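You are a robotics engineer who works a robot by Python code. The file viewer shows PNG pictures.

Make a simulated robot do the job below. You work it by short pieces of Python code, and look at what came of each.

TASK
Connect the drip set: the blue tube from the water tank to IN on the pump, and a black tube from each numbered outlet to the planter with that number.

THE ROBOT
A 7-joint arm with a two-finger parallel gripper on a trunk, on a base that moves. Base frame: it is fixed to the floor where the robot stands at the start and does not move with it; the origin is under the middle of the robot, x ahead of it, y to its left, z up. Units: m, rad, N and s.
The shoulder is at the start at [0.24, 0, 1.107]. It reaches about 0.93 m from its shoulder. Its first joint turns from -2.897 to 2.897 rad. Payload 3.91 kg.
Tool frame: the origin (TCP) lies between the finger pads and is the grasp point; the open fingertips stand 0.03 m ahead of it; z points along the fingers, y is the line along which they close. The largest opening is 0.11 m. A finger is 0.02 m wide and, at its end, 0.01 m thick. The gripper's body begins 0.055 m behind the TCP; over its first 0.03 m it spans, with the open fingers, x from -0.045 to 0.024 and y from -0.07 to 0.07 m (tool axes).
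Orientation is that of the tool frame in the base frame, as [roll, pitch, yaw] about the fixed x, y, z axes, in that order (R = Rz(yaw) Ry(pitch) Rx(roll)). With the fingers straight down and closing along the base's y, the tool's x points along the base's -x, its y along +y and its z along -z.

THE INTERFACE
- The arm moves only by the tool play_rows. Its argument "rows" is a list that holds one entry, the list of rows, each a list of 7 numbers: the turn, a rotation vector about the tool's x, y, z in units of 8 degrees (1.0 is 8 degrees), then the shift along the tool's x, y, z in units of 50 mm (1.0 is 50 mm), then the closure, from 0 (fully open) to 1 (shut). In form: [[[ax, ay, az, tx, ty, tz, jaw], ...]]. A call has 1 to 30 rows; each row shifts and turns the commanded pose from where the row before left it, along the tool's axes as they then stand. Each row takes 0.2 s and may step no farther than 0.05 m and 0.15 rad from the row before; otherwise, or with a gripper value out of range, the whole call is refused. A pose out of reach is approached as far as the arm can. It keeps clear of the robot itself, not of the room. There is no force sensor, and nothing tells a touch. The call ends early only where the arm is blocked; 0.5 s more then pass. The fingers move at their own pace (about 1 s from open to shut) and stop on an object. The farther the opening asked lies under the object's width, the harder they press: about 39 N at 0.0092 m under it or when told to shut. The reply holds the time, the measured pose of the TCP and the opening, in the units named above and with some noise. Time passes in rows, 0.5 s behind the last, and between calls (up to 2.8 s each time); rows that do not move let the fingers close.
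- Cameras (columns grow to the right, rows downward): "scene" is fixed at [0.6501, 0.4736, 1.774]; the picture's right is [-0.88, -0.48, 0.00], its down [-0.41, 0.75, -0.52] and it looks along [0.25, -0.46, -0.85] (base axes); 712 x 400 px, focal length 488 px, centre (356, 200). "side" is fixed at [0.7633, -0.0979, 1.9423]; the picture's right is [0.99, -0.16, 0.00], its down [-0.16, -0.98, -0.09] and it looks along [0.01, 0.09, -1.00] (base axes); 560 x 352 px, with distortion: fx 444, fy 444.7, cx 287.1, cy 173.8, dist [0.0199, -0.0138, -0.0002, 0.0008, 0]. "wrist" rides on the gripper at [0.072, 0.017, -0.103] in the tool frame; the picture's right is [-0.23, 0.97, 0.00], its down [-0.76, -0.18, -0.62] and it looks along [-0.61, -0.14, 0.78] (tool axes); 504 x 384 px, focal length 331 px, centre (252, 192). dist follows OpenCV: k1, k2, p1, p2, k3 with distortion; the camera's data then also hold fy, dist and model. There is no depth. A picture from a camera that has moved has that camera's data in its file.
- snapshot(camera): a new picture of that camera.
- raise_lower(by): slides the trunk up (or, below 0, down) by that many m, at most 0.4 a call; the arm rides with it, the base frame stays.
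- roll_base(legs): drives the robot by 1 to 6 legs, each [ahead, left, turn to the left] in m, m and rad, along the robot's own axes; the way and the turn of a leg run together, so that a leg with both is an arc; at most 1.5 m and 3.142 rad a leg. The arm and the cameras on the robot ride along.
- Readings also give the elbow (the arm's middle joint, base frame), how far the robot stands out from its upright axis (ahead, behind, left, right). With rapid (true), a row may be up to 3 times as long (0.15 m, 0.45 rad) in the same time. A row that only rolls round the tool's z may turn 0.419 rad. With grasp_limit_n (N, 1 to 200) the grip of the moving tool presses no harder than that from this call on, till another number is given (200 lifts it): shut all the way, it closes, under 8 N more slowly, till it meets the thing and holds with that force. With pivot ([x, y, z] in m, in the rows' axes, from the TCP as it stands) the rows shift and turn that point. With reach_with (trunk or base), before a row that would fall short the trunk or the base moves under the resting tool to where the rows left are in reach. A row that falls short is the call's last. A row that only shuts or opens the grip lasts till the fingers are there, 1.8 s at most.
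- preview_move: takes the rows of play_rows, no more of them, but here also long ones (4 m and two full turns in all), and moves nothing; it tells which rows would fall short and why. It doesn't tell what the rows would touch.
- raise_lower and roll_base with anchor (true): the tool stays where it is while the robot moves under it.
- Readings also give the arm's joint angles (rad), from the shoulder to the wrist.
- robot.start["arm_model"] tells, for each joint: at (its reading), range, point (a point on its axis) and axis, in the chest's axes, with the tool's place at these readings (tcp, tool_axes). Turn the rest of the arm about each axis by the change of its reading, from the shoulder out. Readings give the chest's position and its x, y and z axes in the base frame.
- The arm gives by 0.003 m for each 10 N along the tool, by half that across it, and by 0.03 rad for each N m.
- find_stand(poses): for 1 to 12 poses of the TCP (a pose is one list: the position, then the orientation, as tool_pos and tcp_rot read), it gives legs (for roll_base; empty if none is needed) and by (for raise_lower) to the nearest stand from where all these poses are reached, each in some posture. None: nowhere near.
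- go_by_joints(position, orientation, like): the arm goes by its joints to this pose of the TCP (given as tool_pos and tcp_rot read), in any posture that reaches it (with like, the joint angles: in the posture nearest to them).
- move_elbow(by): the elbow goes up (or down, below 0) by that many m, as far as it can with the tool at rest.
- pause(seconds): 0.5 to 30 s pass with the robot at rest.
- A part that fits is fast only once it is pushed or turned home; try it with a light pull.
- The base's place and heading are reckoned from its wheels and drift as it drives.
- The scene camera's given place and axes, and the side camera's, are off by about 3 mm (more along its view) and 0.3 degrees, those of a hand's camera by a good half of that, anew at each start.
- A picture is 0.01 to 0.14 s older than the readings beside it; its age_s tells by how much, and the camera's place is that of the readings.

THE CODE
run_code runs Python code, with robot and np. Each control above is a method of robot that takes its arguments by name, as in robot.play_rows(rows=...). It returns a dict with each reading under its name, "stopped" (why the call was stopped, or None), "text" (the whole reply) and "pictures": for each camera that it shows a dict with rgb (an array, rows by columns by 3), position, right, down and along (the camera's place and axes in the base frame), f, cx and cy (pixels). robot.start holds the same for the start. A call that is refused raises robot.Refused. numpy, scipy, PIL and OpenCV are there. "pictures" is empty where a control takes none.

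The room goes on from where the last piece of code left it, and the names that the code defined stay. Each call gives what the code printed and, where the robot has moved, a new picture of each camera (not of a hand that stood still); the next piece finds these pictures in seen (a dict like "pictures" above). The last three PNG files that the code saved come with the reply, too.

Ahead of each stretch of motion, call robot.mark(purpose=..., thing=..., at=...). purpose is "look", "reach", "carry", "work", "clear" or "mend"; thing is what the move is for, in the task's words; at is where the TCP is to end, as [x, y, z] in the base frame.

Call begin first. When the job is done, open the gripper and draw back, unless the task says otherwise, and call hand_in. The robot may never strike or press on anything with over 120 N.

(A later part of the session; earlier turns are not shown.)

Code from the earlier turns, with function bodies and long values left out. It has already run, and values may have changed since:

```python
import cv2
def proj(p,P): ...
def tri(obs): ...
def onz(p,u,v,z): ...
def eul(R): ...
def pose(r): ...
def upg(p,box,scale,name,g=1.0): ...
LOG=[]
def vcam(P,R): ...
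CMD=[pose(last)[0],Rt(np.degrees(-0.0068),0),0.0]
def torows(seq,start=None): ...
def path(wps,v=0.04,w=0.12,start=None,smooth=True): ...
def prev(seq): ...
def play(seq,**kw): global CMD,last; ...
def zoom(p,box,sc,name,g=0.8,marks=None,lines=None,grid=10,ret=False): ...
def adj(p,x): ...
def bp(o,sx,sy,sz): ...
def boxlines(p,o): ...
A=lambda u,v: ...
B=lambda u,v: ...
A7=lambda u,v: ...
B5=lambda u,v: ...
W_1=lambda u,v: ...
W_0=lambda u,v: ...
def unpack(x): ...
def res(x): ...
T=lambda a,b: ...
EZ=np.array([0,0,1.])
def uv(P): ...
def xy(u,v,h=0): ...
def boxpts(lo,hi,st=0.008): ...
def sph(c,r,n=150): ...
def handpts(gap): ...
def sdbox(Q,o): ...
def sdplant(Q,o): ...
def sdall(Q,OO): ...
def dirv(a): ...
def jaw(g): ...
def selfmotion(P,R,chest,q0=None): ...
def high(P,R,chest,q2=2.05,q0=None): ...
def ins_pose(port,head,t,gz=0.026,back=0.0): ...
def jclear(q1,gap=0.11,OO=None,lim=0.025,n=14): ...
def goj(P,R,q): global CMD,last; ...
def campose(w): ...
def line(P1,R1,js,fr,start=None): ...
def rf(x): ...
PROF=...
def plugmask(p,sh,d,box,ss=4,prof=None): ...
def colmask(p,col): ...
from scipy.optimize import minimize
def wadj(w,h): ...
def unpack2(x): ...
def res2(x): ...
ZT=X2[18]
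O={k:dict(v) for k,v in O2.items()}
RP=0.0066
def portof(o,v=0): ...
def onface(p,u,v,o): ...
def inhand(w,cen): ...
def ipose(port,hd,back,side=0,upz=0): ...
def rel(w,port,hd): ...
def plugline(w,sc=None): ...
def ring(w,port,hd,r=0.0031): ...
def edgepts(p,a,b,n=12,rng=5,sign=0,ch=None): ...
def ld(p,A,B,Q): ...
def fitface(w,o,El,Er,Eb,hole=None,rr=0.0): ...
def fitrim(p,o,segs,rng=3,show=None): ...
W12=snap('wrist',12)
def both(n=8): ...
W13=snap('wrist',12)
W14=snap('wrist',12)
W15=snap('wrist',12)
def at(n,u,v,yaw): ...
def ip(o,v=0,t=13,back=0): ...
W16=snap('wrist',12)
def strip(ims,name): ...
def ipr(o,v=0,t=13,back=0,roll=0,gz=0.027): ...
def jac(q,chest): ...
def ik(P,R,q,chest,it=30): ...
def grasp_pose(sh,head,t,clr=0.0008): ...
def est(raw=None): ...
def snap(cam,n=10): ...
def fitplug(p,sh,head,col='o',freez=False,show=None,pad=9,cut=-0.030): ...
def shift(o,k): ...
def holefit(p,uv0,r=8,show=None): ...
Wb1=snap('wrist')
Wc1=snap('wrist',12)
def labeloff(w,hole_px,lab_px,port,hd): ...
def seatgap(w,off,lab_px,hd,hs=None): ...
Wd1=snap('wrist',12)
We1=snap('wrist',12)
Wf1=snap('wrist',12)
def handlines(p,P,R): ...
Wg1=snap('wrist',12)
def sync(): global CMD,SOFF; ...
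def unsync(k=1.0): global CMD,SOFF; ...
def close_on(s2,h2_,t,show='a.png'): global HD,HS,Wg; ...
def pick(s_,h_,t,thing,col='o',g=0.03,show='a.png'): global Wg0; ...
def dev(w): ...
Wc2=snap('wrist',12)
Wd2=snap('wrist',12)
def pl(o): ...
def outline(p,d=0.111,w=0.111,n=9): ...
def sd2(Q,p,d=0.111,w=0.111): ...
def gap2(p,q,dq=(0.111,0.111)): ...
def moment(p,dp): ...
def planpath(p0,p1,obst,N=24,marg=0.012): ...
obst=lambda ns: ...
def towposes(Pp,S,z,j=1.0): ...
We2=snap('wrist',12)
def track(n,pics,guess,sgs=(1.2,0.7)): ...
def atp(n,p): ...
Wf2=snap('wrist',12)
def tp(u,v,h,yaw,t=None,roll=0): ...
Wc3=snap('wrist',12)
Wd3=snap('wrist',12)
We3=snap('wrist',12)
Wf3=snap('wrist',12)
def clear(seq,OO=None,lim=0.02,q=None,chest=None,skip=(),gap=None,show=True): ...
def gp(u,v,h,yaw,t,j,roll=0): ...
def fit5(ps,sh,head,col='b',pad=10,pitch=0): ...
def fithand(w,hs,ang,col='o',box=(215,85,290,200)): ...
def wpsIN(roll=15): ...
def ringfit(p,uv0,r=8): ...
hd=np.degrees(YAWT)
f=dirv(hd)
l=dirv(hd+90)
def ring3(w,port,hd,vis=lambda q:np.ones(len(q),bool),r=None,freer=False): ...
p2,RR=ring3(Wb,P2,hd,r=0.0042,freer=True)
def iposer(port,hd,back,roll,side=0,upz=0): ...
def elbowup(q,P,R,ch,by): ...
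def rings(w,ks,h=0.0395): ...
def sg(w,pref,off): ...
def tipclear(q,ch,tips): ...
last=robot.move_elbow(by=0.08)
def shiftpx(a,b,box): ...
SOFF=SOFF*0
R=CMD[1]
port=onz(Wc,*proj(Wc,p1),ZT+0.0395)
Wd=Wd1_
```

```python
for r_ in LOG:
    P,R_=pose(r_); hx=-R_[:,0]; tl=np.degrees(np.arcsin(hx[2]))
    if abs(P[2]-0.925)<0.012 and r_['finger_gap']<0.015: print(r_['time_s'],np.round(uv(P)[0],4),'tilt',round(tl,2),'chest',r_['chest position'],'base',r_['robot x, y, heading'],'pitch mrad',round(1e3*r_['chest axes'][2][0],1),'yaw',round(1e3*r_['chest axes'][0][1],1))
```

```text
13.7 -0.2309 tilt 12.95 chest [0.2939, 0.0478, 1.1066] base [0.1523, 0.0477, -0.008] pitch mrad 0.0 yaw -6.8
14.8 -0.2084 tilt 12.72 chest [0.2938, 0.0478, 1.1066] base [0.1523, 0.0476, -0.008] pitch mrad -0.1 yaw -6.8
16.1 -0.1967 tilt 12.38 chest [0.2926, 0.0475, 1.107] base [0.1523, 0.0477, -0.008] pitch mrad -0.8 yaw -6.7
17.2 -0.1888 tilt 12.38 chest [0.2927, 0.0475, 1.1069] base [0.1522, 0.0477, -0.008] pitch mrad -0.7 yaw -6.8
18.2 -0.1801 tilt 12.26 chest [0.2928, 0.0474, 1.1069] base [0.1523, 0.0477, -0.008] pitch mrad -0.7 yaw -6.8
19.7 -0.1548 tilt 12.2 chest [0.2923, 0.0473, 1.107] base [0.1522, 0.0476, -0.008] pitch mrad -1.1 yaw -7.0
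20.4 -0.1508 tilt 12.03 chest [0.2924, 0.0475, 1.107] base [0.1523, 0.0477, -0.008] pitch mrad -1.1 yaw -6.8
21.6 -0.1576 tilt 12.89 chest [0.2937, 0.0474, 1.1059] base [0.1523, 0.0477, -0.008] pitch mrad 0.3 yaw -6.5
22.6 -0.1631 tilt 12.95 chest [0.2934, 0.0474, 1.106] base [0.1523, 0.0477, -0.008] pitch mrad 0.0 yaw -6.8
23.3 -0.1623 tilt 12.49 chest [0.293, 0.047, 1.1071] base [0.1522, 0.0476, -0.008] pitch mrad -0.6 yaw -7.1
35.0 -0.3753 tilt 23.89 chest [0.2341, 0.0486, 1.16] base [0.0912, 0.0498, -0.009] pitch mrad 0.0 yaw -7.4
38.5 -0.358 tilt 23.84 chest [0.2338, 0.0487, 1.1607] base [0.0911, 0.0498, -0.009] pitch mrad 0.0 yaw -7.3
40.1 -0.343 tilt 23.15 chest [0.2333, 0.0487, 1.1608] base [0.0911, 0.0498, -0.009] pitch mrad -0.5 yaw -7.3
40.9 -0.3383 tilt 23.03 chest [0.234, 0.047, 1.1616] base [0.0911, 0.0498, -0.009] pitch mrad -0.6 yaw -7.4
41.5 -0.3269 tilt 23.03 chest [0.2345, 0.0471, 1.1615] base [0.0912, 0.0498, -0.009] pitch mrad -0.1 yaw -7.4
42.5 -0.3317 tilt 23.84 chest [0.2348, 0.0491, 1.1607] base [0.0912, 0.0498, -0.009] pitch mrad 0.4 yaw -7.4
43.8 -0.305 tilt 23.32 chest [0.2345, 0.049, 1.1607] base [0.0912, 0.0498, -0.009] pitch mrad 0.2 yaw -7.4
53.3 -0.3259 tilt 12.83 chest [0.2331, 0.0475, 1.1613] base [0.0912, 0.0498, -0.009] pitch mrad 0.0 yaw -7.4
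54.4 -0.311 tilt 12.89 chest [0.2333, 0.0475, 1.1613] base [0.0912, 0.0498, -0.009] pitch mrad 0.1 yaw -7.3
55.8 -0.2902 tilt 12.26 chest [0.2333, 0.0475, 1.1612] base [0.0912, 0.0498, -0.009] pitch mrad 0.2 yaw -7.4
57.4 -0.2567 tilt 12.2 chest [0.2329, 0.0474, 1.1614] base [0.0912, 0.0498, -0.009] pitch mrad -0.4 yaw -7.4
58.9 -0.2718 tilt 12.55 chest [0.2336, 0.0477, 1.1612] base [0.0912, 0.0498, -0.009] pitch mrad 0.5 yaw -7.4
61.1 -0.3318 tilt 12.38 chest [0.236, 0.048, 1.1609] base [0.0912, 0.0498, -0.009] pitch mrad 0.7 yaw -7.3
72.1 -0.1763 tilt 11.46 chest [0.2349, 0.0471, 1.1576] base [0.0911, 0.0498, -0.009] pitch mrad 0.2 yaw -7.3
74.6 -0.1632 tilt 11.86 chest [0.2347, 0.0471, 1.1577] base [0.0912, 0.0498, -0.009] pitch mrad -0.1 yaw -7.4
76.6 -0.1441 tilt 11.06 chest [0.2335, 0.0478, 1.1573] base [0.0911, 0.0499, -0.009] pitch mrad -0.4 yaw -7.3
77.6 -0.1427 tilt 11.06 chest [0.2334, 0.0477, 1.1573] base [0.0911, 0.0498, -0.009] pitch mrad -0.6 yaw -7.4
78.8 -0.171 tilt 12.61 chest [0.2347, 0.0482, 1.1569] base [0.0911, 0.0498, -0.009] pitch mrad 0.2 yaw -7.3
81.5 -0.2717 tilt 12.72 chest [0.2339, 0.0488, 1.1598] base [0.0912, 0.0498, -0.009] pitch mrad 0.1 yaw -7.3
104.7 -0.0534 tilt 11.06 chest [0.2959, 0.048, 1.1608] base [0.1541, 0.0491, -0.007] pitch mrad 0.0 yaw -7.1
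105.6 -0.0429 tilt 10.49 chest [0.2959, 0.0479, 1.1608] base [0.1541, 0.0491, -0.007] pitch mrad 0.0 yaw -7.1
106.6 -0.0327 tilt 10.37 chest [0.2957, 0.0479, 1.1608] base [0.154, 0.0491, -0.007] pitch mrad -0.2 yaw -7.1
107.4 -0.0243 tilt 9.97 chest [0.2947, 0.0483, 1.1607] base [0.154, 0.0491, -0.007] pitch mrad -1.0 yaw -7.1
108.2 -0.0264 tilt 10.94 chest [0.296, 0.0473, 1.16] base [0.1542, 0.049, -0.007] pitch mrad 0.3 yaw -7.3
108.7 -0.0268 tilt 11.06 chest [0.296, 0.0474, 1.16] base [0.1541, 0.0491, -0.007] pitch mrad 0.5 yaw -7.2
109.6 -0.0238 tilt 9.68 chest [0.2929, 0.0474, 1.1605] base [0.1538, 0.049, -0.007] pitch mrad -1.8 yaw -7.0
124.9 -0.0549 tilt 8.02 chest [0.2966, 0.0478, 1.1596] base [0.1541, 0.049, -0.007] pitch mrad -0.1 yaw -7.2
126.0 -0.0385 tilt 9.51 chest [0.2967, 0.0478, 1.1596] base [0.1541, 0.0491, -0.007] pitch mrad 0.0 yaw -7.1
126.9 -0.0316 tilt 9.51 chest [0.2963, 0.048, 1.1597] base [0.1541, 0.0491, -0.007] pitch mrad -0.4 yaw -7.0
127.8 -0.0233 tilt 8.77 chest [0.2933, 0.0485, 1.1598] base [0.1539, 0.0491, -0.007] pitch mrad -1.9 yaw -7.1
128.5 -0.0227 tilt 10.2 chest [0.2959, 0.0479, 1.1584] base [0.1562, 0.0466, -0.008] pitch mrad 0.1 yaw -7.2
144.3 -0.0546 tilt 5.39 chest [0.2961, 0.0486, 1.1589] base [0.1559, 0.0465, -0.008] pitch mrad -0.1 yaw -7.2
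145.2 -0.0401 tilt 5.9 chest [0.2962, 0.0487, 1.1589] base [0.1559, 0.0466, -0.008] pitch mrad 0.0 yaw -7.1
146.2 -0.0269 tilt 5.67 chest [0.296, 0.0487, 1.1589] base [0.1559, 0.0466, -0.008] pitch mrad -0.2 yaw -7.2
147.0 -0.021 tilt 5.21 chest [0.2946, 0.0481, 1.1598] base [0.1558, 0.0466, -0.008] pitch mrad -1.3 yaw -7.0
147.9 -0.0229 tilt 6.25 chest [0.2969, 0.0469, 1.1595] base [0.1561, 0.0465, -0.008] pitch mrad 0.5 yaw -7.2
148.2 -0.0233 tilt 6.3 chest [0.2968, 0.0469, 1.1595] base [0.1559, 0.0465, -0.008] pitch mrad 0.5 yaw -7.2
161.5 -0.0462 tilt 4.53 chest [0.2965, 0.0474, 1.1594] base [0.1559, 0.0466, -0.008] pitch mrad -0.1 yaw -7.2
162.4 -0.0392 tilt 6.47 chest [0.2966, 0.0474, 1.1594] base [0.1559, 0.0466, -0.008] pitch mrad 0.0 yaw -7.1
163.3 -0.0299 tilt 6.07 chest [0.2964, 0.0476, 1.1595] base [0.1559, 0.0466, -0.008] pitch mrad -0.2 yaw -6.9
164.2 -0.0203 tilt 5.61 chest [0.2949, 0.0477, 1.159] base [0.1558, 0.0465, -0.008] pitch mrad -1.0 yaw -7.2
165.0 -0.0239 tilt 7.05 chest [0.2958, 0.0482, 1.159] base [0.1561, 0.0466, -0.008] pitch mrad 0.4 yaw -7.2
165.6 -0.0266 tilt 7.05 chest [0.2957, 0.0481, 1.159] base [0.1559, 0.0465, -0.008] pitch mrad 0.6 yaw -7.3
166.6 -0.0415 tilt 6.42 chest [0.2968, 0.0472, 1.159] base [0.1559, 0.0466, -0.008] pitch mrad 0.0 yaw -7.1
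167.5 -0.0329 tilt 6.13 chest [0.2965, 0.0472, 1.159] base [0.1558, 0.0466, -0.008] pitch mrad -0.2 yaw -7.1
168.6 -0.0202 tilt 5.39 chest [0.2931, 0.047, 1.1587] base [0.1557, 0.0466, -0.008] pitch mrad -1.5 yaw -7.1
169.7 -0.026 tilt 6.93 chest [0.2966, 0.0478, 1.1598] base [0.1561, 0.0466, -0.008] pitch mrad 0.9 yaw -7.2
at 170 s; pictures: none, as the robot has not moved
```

```python
def gauge(): return round(1e3*last['chest axes'][2][0],1)
Pw=CMD[0].copy(); play([(Pw-k*f,R,1.0) for k in (0.005,0.012,0.017)]); Wc=snap('wrist'); dev(Wc); print(gauge())
g=port; 
p1,_=ring3(Wc,g,hd,vis=lambda q:(q[:,0]<262)&(q[:,1]>191),r=RR); port=onz(Wc,*proj(Wc,p1),ZT+0.0395); print(uv(g),uv(port)); rel(Wc,port,hd)
zoom(Wc,(225,150,285,230),12,'b.png',g=.6,lines=[ring(Wc,port,hd,RR)]+plugline(Wc))
```

```text
t 170.7 pos [1.0076 0.1227 0.9248] err mm [-2.2 -0.4  0.5] rot err deg [-0.11 -0.4   0.4 ] gap 0.0124 q [-0.833, 1.588, 1.674, 1.412, 1.609, 1.384, 2.442] elbow [0.6679, 0.2873, 1.1639] stopped None
dev along,left,up mm [-2.8 -1.   0.1]
0.0
[-0.0063  0.0174  0.0395] [-0.0065  0.0182  0.0395]
nose tip from hole mm: along -10.0 left -0.8 up 0.6 | heading err 0.33 pitch 0.37
at 171 s; pictures: scene, wrist, side, b.png
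```

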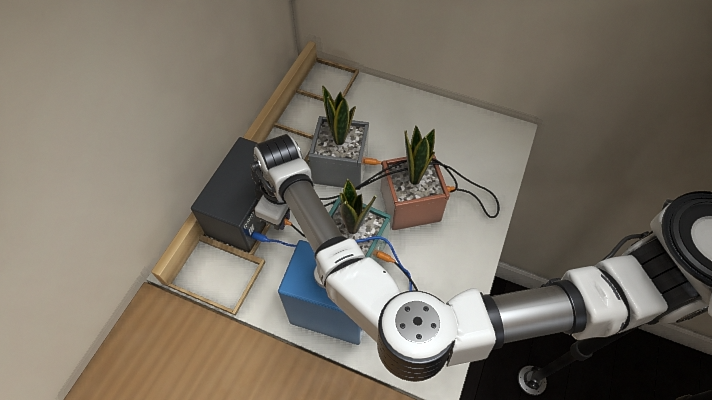

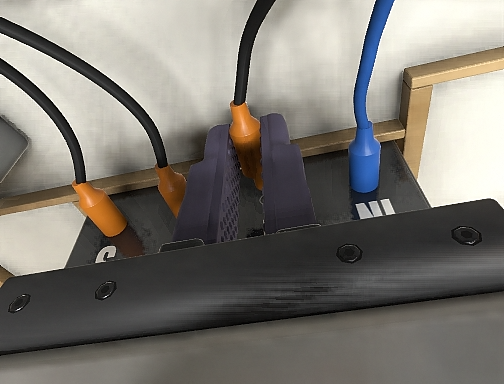

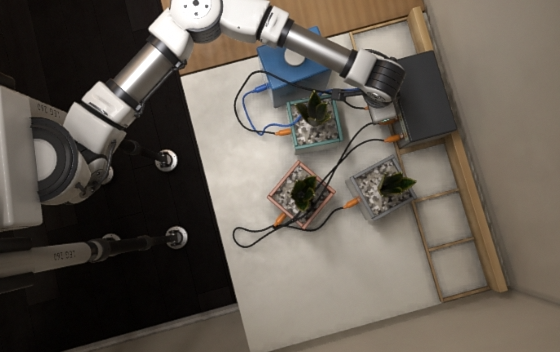

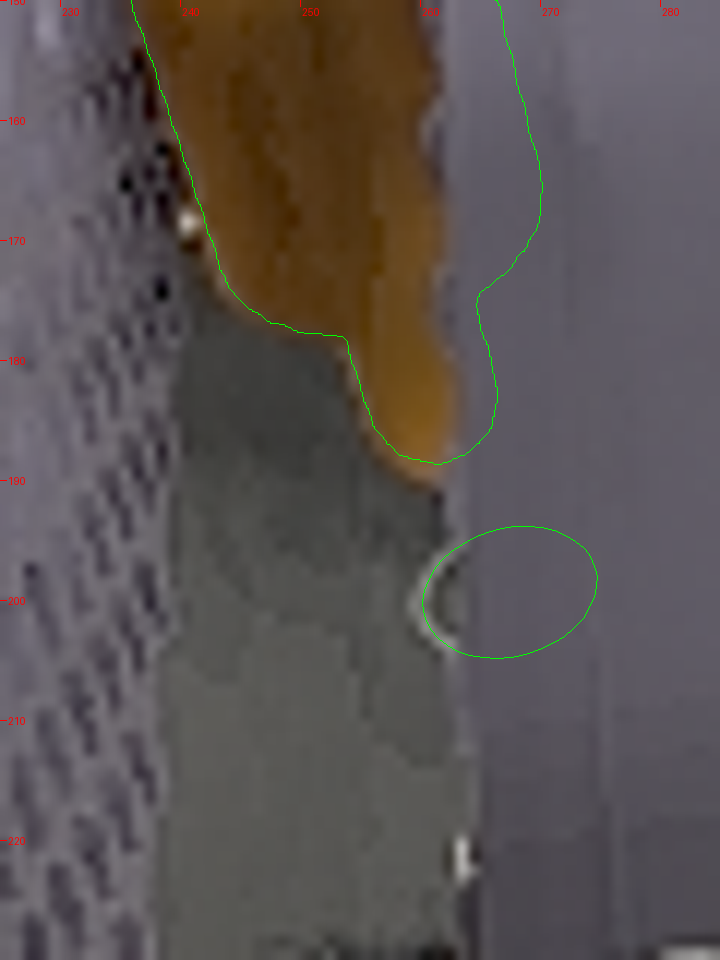

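```python
P0=CMD[0]+0.0008*l-0.0002*EZ
def rd(tag):
    w_=snap('wrist',4); print(tag,'gauge',gauge(),end=' '); dev(w_)
    try: print('   label',shiftpx(Wd,w_,(245,182,262,228)),'IN',shiftpx(Wd,w_,(350,160,415,210)),'bar',shiftpx(Wd,w_,(390,20,440,100)))
    except Exception as e: print('   no match')
    return w_
play([(P0+k*f,R,1.0) for k in (0.004,0.010,0.016,0.021,0.0235)]); wA=rd('a')
if (wA['P']-CMD[0])@f>-0.008:
    play([(P0+0.026*f,R,1.0)]); wB=rd('b')
    play([(P0+k*f,R,1.0) for k in (0.029,0.0315)]); wC=rd('c')
```

```text
t 172.1 pos [1.0294 0.1253 0.924 ] err mm [-3.7 -0.9 -0.1] rot err deg [0.01 0.24 0.3 ] gap 0.0124 q [-0.768, 1.581, 1.672, 1.283, 1.592, 1.396, 2.512] elbow [0.6835, 0.2666, 1.1603] stopped None
a gauge -0.7 dev along,left,up mm [-3.9 -1.6  0.1]
   label [1.13 6.37] IN [-0.55  7.75] bar [-0.85  8.61]
t 172.7 pos [1.0325 0.1255 0.9231] err mm [-3.1 -1.  -1. ] rot err deg [-0.11  0.23 -0.05] gap 0.0124 q [-0.763, 1.58, 1.67, 1.269, 1.59, 1.395, 2.522] elbow [0.681, 0.2683, 1.1594] stopped None
b gauge -0.5 dev along,left,up mm [-3.4 -1.4  0.1]
   label [0.06 1.89] IN [-0.43  2.73] bar [-0.08  2.49]
t 173.3 pos [1.0337 0.1235 0.9244] err mm [-7.4 -3.5  0.3] rot err deg [-0.21  0.56  0.05] gap 0.0124 q [-0.752, 1.58, 1.67, 1.25, 1.585, 1.4, 2.531] elbow [0.6846, 0.2628, 1.16] stopped None
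c gauge -1.2 dev along,left,up mm [-7.5 -2.4  0.9]
   label [-0.34 -0.04] IN [-0.24  0.16] bar [-0.02  0.07]
at 173 s; pictures: scene, wrist, side
```

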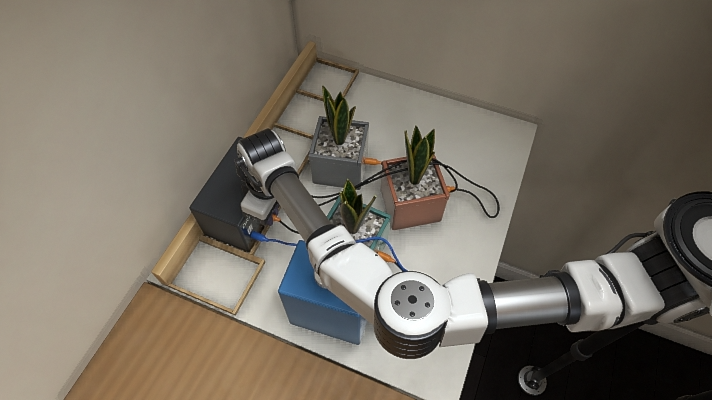

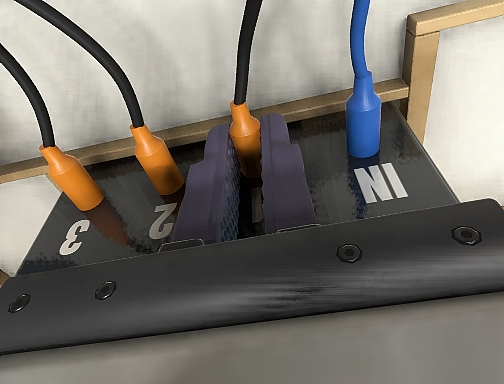

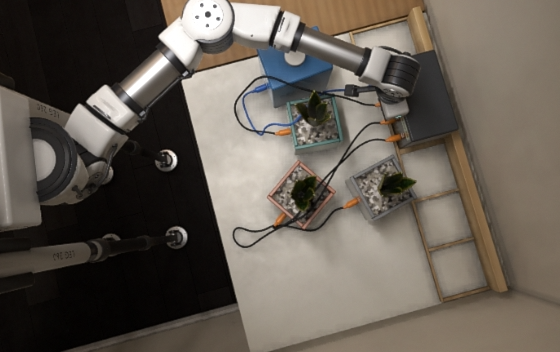

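```python
P0=CMD[0].copy()
play([(P0-k*f,R,1.0) for k in (0.005,0.0098)]); wD=rd('pull')
```

```text
t 174.2 pos [1.0319 0.1249 0.9242] err mm [ 0.6 -1.2  0.1] rot err deg [-0.03 -0.63  0.17] gap 0.0124 q [-0.775, 1.581, 1.672, 1.293, 1.599, 1.382, 2.506] elbow [0.6827, 0.2733, 1.1616] stopped None
pull gauge 0.4 dev along,left,up mm [-0.4 -1.3 -1. ]
   label [-0.33  0.99] IN [-0.34  1.32] bar [-0.01  3.5 ]
at 174 s; pictures: scene, wrist, side
```

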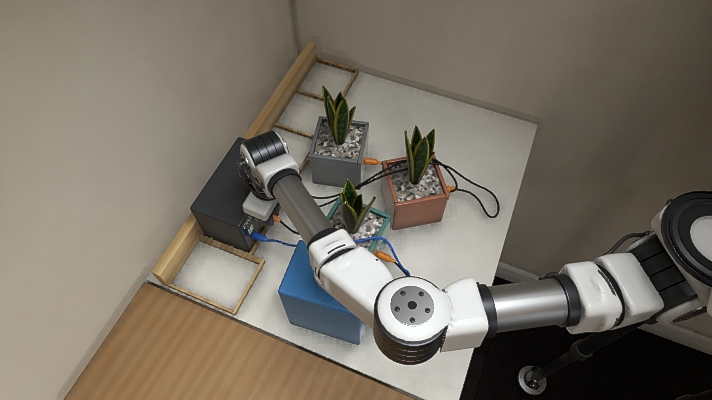

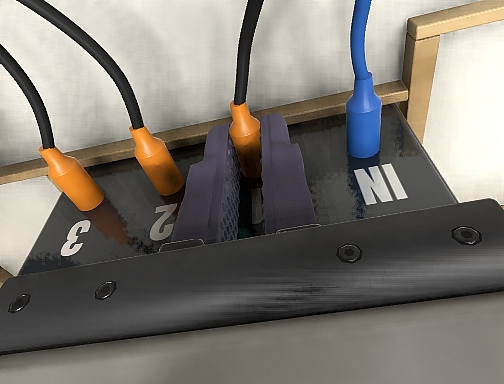

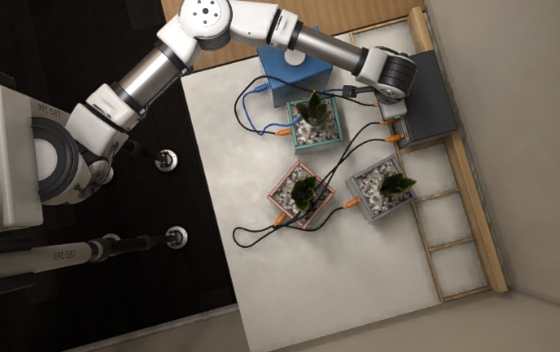

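```python
pics=both(8); O['green']=track('green',pics,O['green']); O['red']=track('red',pics,O['red']); O['grey']=track('grey',pics,O['grey'])
Pn=P0-0.0055*f; J=jaw(0.03); R=CMD[1]
og=shift(O['green'],-0.002); Pg,Rg=ipr(og,0,13,0.0,0); Ppre=Pg-0.10*Rg[:,2]; print(uv(Pg))
J2=jaw(0.026)
wps=[(Pn-0.04*R[:,2],R,J),gp(-0.024,0.022,0.14,-3,3,J),gp(-0.04,0.03,0.235,-4,3,J),gp(-0.14,0.035,0.30,-5,5,J),gp(-0.26,0.02,0.28,-5,9,J),gp(-0.295,0.015,0.2,-5,12,J2),(Ppre,Rg,J2)]
seq=[(Pn,R,1.0),(Pn,R,J),(Pn,R,J)]+path(wps,v=0.045,start=(Pn,R,J)); print(len(seq)); q=clear(seq,gap=0.03,lim=0.025); prev(seq)
clear(line(Pg,Rg,J2,[.3,.62,.87,1],start=seq[-1]),q=q,gap=.026,lim=.03)
```

```text
green uv [-0.1982  0.0082] yaw(table) 1.2 moved mm 122.7 turned 3.4 match 0.24
red uv [-0.2678 -0.1448] yaw(table) 35.0 moved mm 138.0 turned 31.0 match 0.37
grey uv [-0.0863 -0.1774] yaw(table) 13.6 moved mm 35.3 turned 1.8 match 0.92
[-0.2761  0.0066  0.0658]
19
clear mm: {'rail-pump': (11, 0), 'boss-pump': (11, 0), 'fingers-pump': (6, 0), 'fingers-greenplant': (24, 13)} ik 0.0002 q [-1.33  1.72  1.42  2.41  1.57  1.48  1.92] max q4,q7 2.41 2.65 elbow [0.5152 0.3836 1.2171]
19 rows: every row is in reach
clear mm: {'boss-greenplant': (23, 3), 'fingers-green': (8, 3), 'rail-tank': (19, 2), 'housing-tank': (21, 3), 'rail-green': (24, 3), 'rail-red': (29, 3), 'boss-green': (23, 3)} ik 0.0 q [-1.27  1.61  1.7   2.35  1.85  1.37  1.91] max q4,q7 2.4 1.92 elbow [0.5345 0.381  1.1681]
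at 174 s; pictures: scene, wrist, side
```

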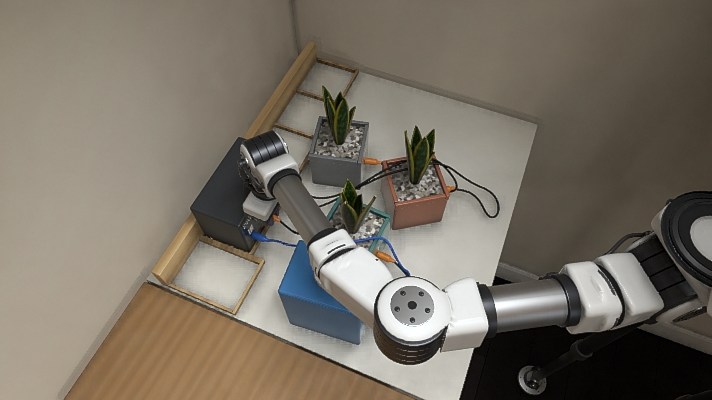

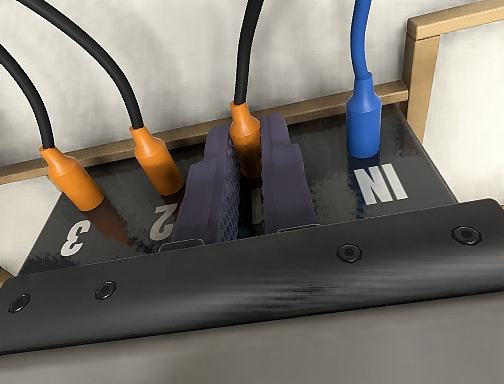

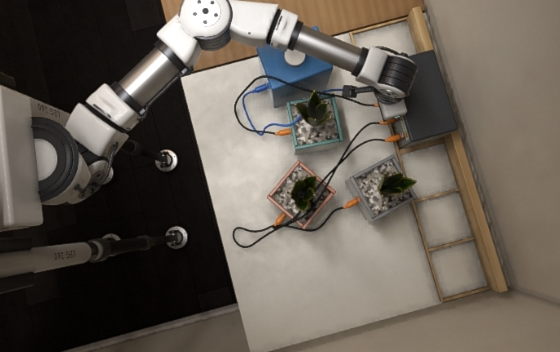

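```python
O['green']=at('green',-0.1954,0.0055,-5)
zoom(pics['side'],(235,60,365,165),8,'b.png',g=.7,lines=boxlines(pics['side'],O['green'])[1:2])
og=shift(O['green'],-0.002); Pg,Rg=ipr(og,0,13,0.0,0); Ppre=Pg-0.11*Rg[:,2]; print(uv(Pg),uv(Wf3['P']))
wps[-1]=(Ppre,Rg,J2); wps[-2]=gp(-0.29,0.015,0.215,-5,12,J2)
seq=[(Pn,R,1.0),(Pn,R,J),(Pn,R,J)]+path(wps,v=0.045,start=(Pn,R,J)); q=clear(seq,gap=0.03,lim=0.025)
robot.mark(purpose="clear",thing="plug in outlet 1",at=seq[5][0].tolist())
play(seq[:5]); Wr=snap('wrist',8); zoom(Wr,(40,0,440,240),3,'c.png',g=.6)
robot.mark(purpose="reach",thing="plug in planter 1, to slide the planter back to its place",at=Pg.tolist())
play(seq[5:]); SOFF=SOFF*0; sync(); Ww=snap('wrist'); zoom(Ww,(100,0,420,260),4,'a.png',g=.6,marks=[proj(Ww,portof(og))])
```

```text
[-0.273   0.0123  0.0658] [-0.2723  0.0118  0.0656]
clear mm: {'rail-pump': (11, 0), 'boss-pump': (11, 0), 'fingers-pump': (6, 0), 'fingers-greenplant': (24, 13)} ik 0.0002 q [-1.36  1.7   1.38  2.4   1.54  1.49  2.08] max q4,q7 2.4 2.65 elbow [0.5033 0.3884 1.2122]
t 176.1 pos [1.0284 0.1274 0.9896] err mm [-1.7  0.6 -0.8] rot err deg [ 0.16 -0.39  0.11] gap 0.0307 q [-0.775, 1.67, 1.609, 1.279, 1.515, 1.489, 2.552] elbow [0.6789, 0.2693, 1.1941] stopped None
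t 179.2 pos [0.7559 0.0921 1.0314] err mm [-2.5 -2.1  0.3] rot err deg [-0.03 -0.46  0.25] gap 0.0263 q [-1.379, 1.745, 1.398, 2.409, 1.532, 1.44, 2.061] elbow [0.5007, 0.3865, 1.2301] stopped None
sync mm [-2.6 -1.6  0.4] deg [-0.15 -0.43  0.13] cum [-2.6 -1.6  0.4]
at 179 s; pictures: scene, wrist, side, b.png, c.png, a.png
```

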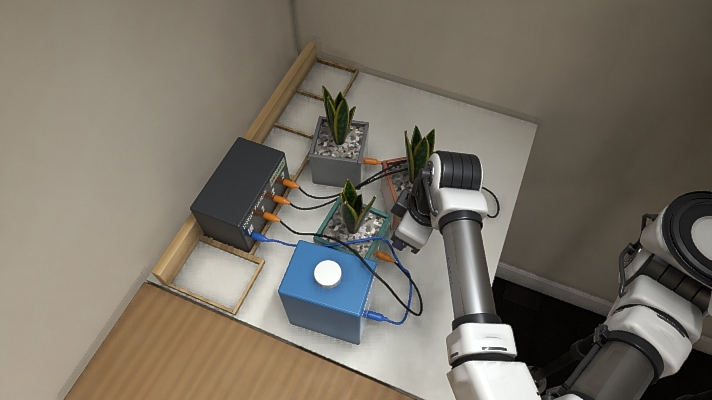

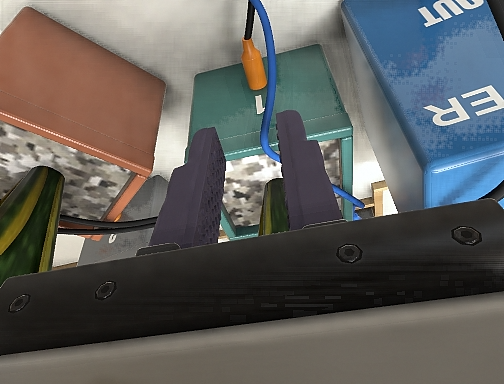

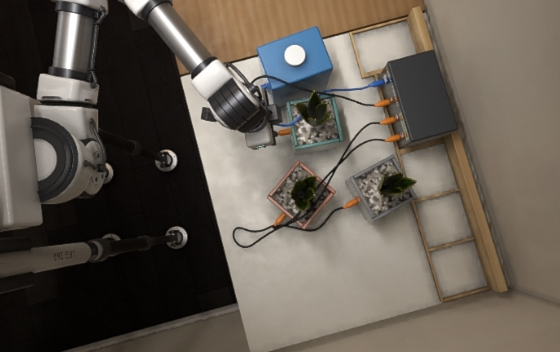

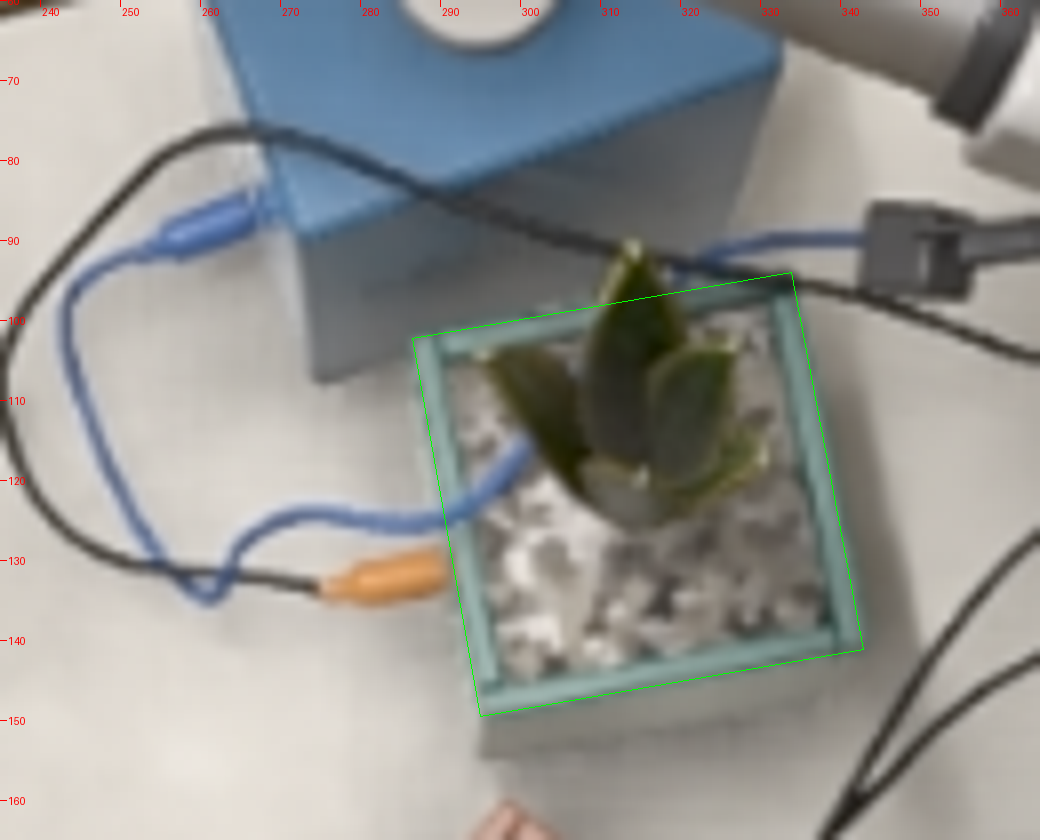

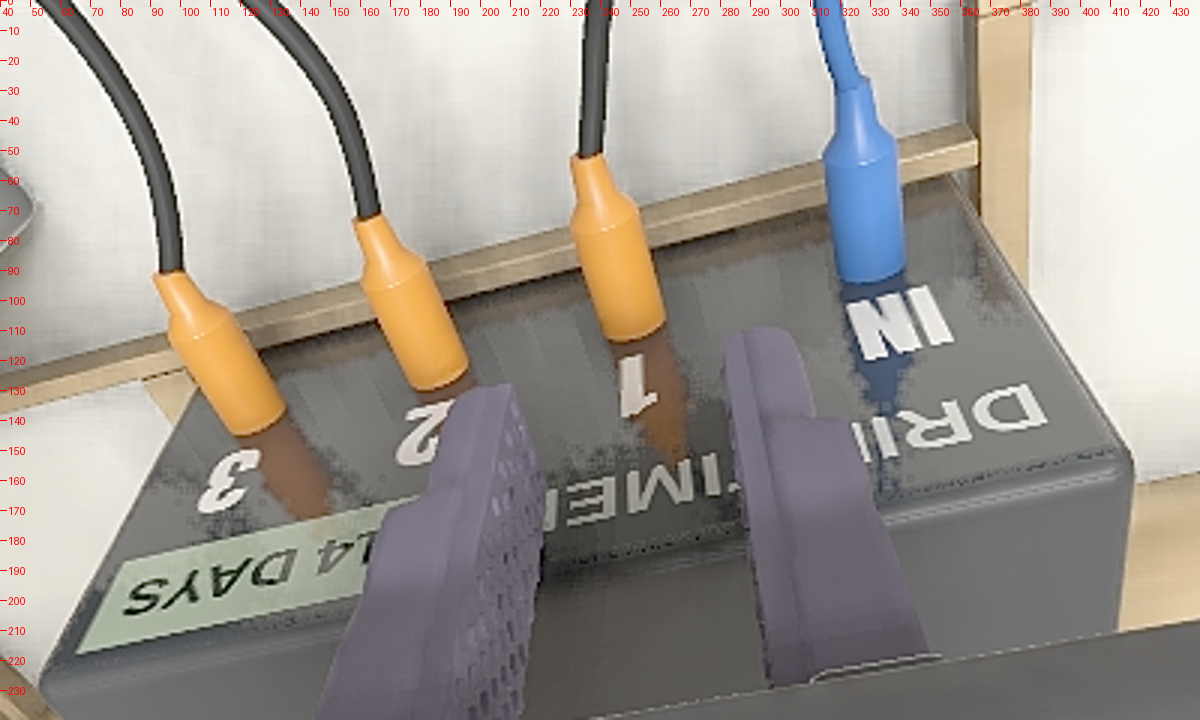

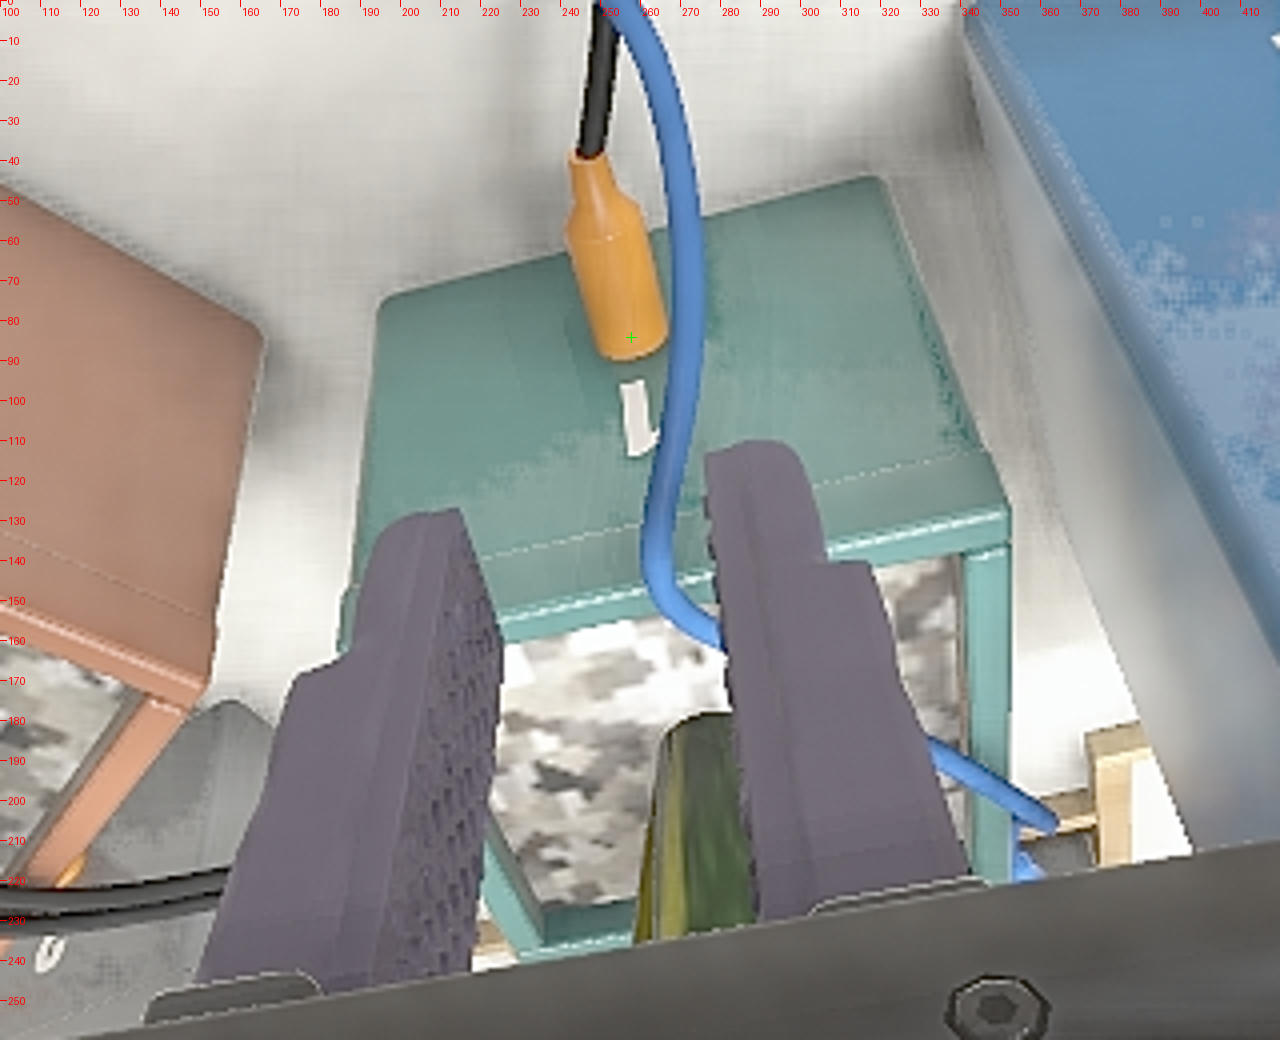

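```python
print(PROF)
pics=both(6)
def fitseated(ps,S,head,col='o',free='xyh',pad=8):
    global PROF
    keep=PROF; PROF=[p_ for p_ in keep if p_[0]<=0]
    try:
        D=[]
        for p in ps:
            pts=proj(p,np.array([S+k*dirv(head) for k in (0.002,-0.037)])); rad=p['f']*RP/np.linalg.norm(S-p['position']); H,Wd_=p['rgb'].shape[:2]
            box=[int(max(0,pts[:,0].min()-rad-pad)),int(max(0,pts[:,1].min()-rad-pad)),int(min(Wd_,pts[:,0].max()+rad+pad)),int(min(H,pts[:,1].max()+rad+pad))]
            M=colmask(p,col)[box[1]:box[3],box[0]:box[2]]
            if col=='o': M=M*np.clip((np.asarray(p['rgb'],float)[box[1]:box[3],box[0]:box[2],0]/np.percentile(np.asarray(p['rgb'],float)[box[1]:box[3],box[0]:box[2],0][M>.8],80)-0.5)/0.15,0,1)
            D.append((p,box,M))
        def st(x): return S+np.r_[x[:2],0]*1e-3,head+2*x[2]*('h' in free)
        def c(x):
            s,h=st(x); return sum(((plugmask(p,s,dirv(h),box)-M)**2).sum() for p,box,M in D)
        x=np.zeros(3)
        for sc in (2,.7): x=minimize(c,x,method='Nelder-Mead',options=dict(initial_simplex=np.r_[[x],x+sc*np.eye(3)],xatol=.02,fatol=.05)).x
        s,h=st(x); p,box,M=D[0]; m=plugmask(p,s,dirv(h),box); cs=cv2.findContours((cv2.resize(m,None,fx=8,fy=8)>.5).astype(np.uint8),cv2.RETR_EXTERNAL,cv2.CHAIN_APPROX_SIMPLE)[0]
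        return s,h,c(x),[(k[:,0]+.5)/8+box[:2] for k in cs]
    finally: PROF=keep
try:
    Sg,hg,c_,ln_=fitseated([Ww],portof(og),0.7); print(Sg,uv(Sg),hg,c_); zoom(Ww,(220,20,300,120),8,'a.png',g=.6,lines=ln_)
except Exception as e: print('err',e)
for px in [(290,124.5),(283,125.5),(274,124),(266,126.5)]:
    best=min([(tri([(pics['side'],*px),(Ww,*q)]),q) for q in [(264,145),(264.5,130),(266.5,115),(269,100),(271,85),(272,70),(271,50),(268,30),(262,12)]],key=lambda t:np.abs(t[0][1][0]).sum()); print(px,best[1],uv(best[0][0]),best[0][1])
```

```text
[(0.013, 0.0), (0.0125, 0.0015), (0.0115, 0.0024), (0.0102, 0.00275), (0.0, 0.00275), (0.0, 0.0067), (-0.0243, 0.0067), (-0.0275, 0.004), (-0.0358, 0.0032)]
[0.8049 0.0953 0.8977] [-0.2512  0.0109  0.0395] 1.5908202531709041 27.93492326815518
(290, 124.5) (264, 145) [-0.2513  0.0118  0.106 ] [array([-0.1,  0.7]), array([2.6, 0.5])]
(283, 125.5) (264.5, 130) [-0.2665  0.0146  0.109 ] [array([ 0., -0.]), array([0., 0.])]
(274, 124) (264.5, 130) [-0.2857  0.0185  0.1312] [array([0., 0.]), array([0.2, 0.1])]
(266, 126.5) (268, 30) [-0.3034  0.0302  0.0704] [array([ 0. , -0.1]), array([-0.1,  0. ])]
at 179 s; pictures: a.png
```

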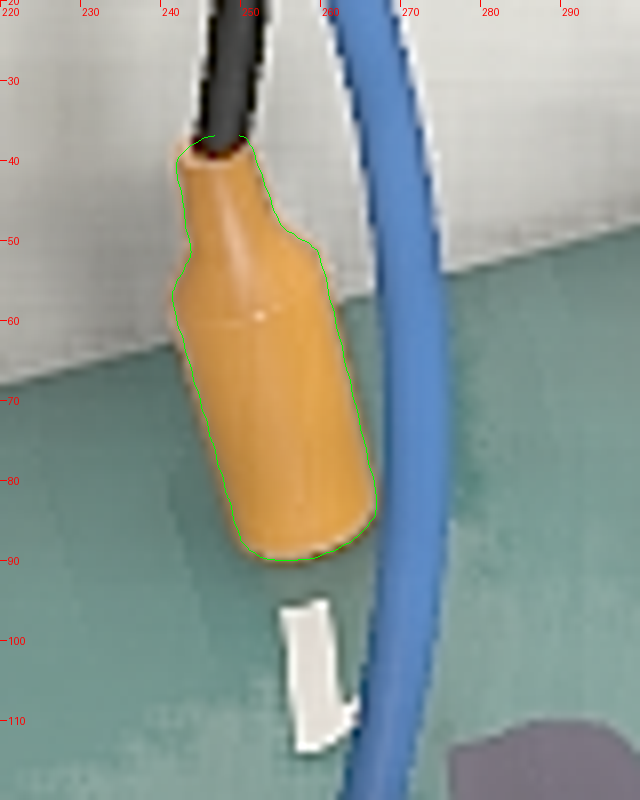

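```python
a_=np.radians(13); HD=np.array([-np.cos(a_),0,np.sin(a_)]); HS=np.array([-0.0158,0,0.0290]); hg=1.1
Pg,Rg=ipose(Sg,hg,0.001); J4=jaw(0.04)
seq=line(Pg,Rg,J4,[.1,.32,.58,.8,.94,1]); clear(seq,gap=.04,lim=.025)
play(seq); sync(); Wg0=snap('wrist')
S2,h2,c_,ln_=fitseated([Wg0],Sg,hg); print(S2-Sg,h2,c_,'shoulder in tool',Wg0['R'].T@(S2-Wg0['P'])); zoom(Wg0,(170,40,350,240),5,'a.png',g=.6,lines=ln_)
```

```text
clear mm: {'rail-tank': (13, 5), 'fingers-green': (8, 5), 'boss-greenplant': (25, 5), 'housing-tank': (15, 5), 'rail-green': (23, 5), 'boss-green': (22, 5)} ik 0.0001 q [-1.29  1.63  1.71  2.34  1.83  1.32  2.03] max q4,q7 2.41 2.05 elbow [0.5284 0.3856 1.1746]
t 180.9 pos [0.7821 0.0948 0.9205] err mm [ 0.1 -0.  -1.9] rot err deg [ 0.21 -0.29  0.07] gap 0.0403 q [-1.304, 1.63, 1.721, 2.342, 1.841, 1.316, 2.033] elbow [0.5256, 0.3843, 1.174] stopped None
sync mm [-0.2  1.3 -2. ] deg [ 0.11 -0.17  0.  ] cum [-2.8 -0.3 -1.6]
[0.0002 0.0008 0.    ] 1.7618359875579122 251.21921808083158 shoulder in tool [-0.0175 -0.0006  0.0274]
at 181 s; pictures: scene, wrist, side, a.png
```

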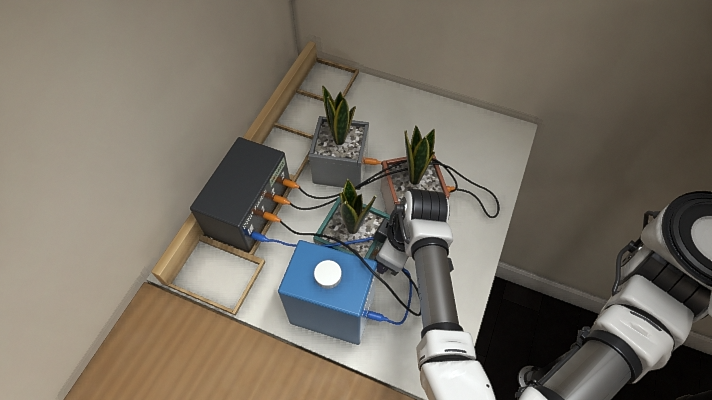

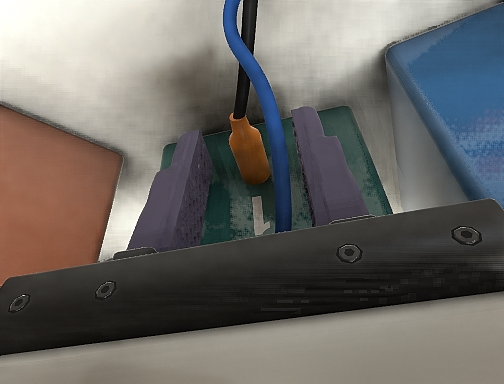

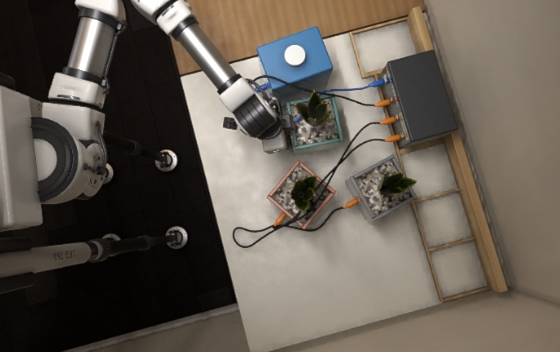

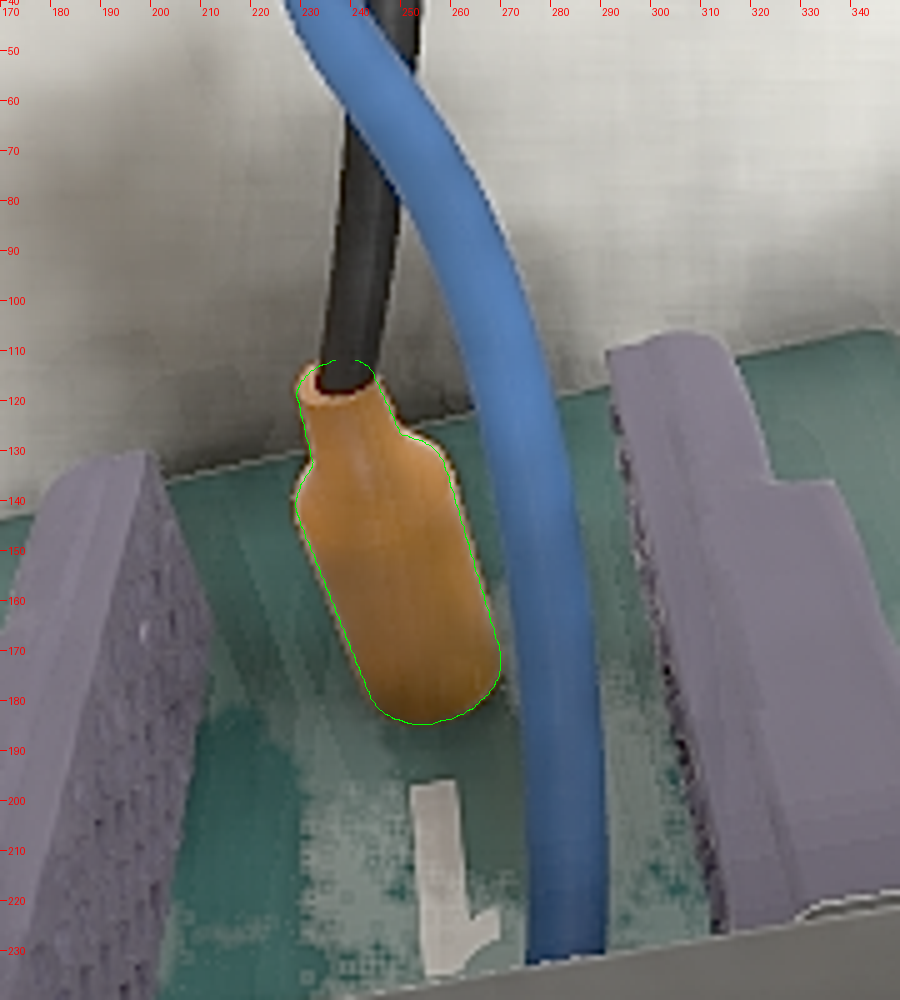

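```python
P=CMD[0]+0.001*dirv(hg)-0.0004*CMD[1][:,1]+0.0005*EZ; R=CMD[1]
play([(P,R,jaw(0.028)),(P,R,1.0)]); sync(); Wg=snap('wrist')
HS=Wg['R'].T@(S2-Wg['P']); HS[1]=0; d_=Wg['R'].T@dirv(hg); d_[1]=0; HD=d_/np.linalg.norm(d_); print(HS,HD)
zoom(Wg,(200,85,310,235),6,'a.png',g=0.6,lines=plugline(Wg))
pics=both(6); zoom(pics['side'],(190,40,440,290),4,'b.png',g=0.7)
```

```text
t 181.8 pos [0.7836 0.0944 0.9205] err mm [ 0.8 -1.4 -0.4] rot err deg [ 0.09 -0.12  0.07] gap 0.0126 q [-1.299, 1.63, 1.721, 2.339, 1.841, 1.316, 2.033] elbow [0.5284, 0.3834, 1.175] stopped None
sync mm [ 0.  -0.3 -0.5] deg [0.03 0.   0.02] cum [-2.7 -0.6 -2.2]
[-0.0165  0.      0.0272] [-0.9737  0.      0.2279]
at 182 s; pictures: scene, wrist, side, a.png, b.png
```

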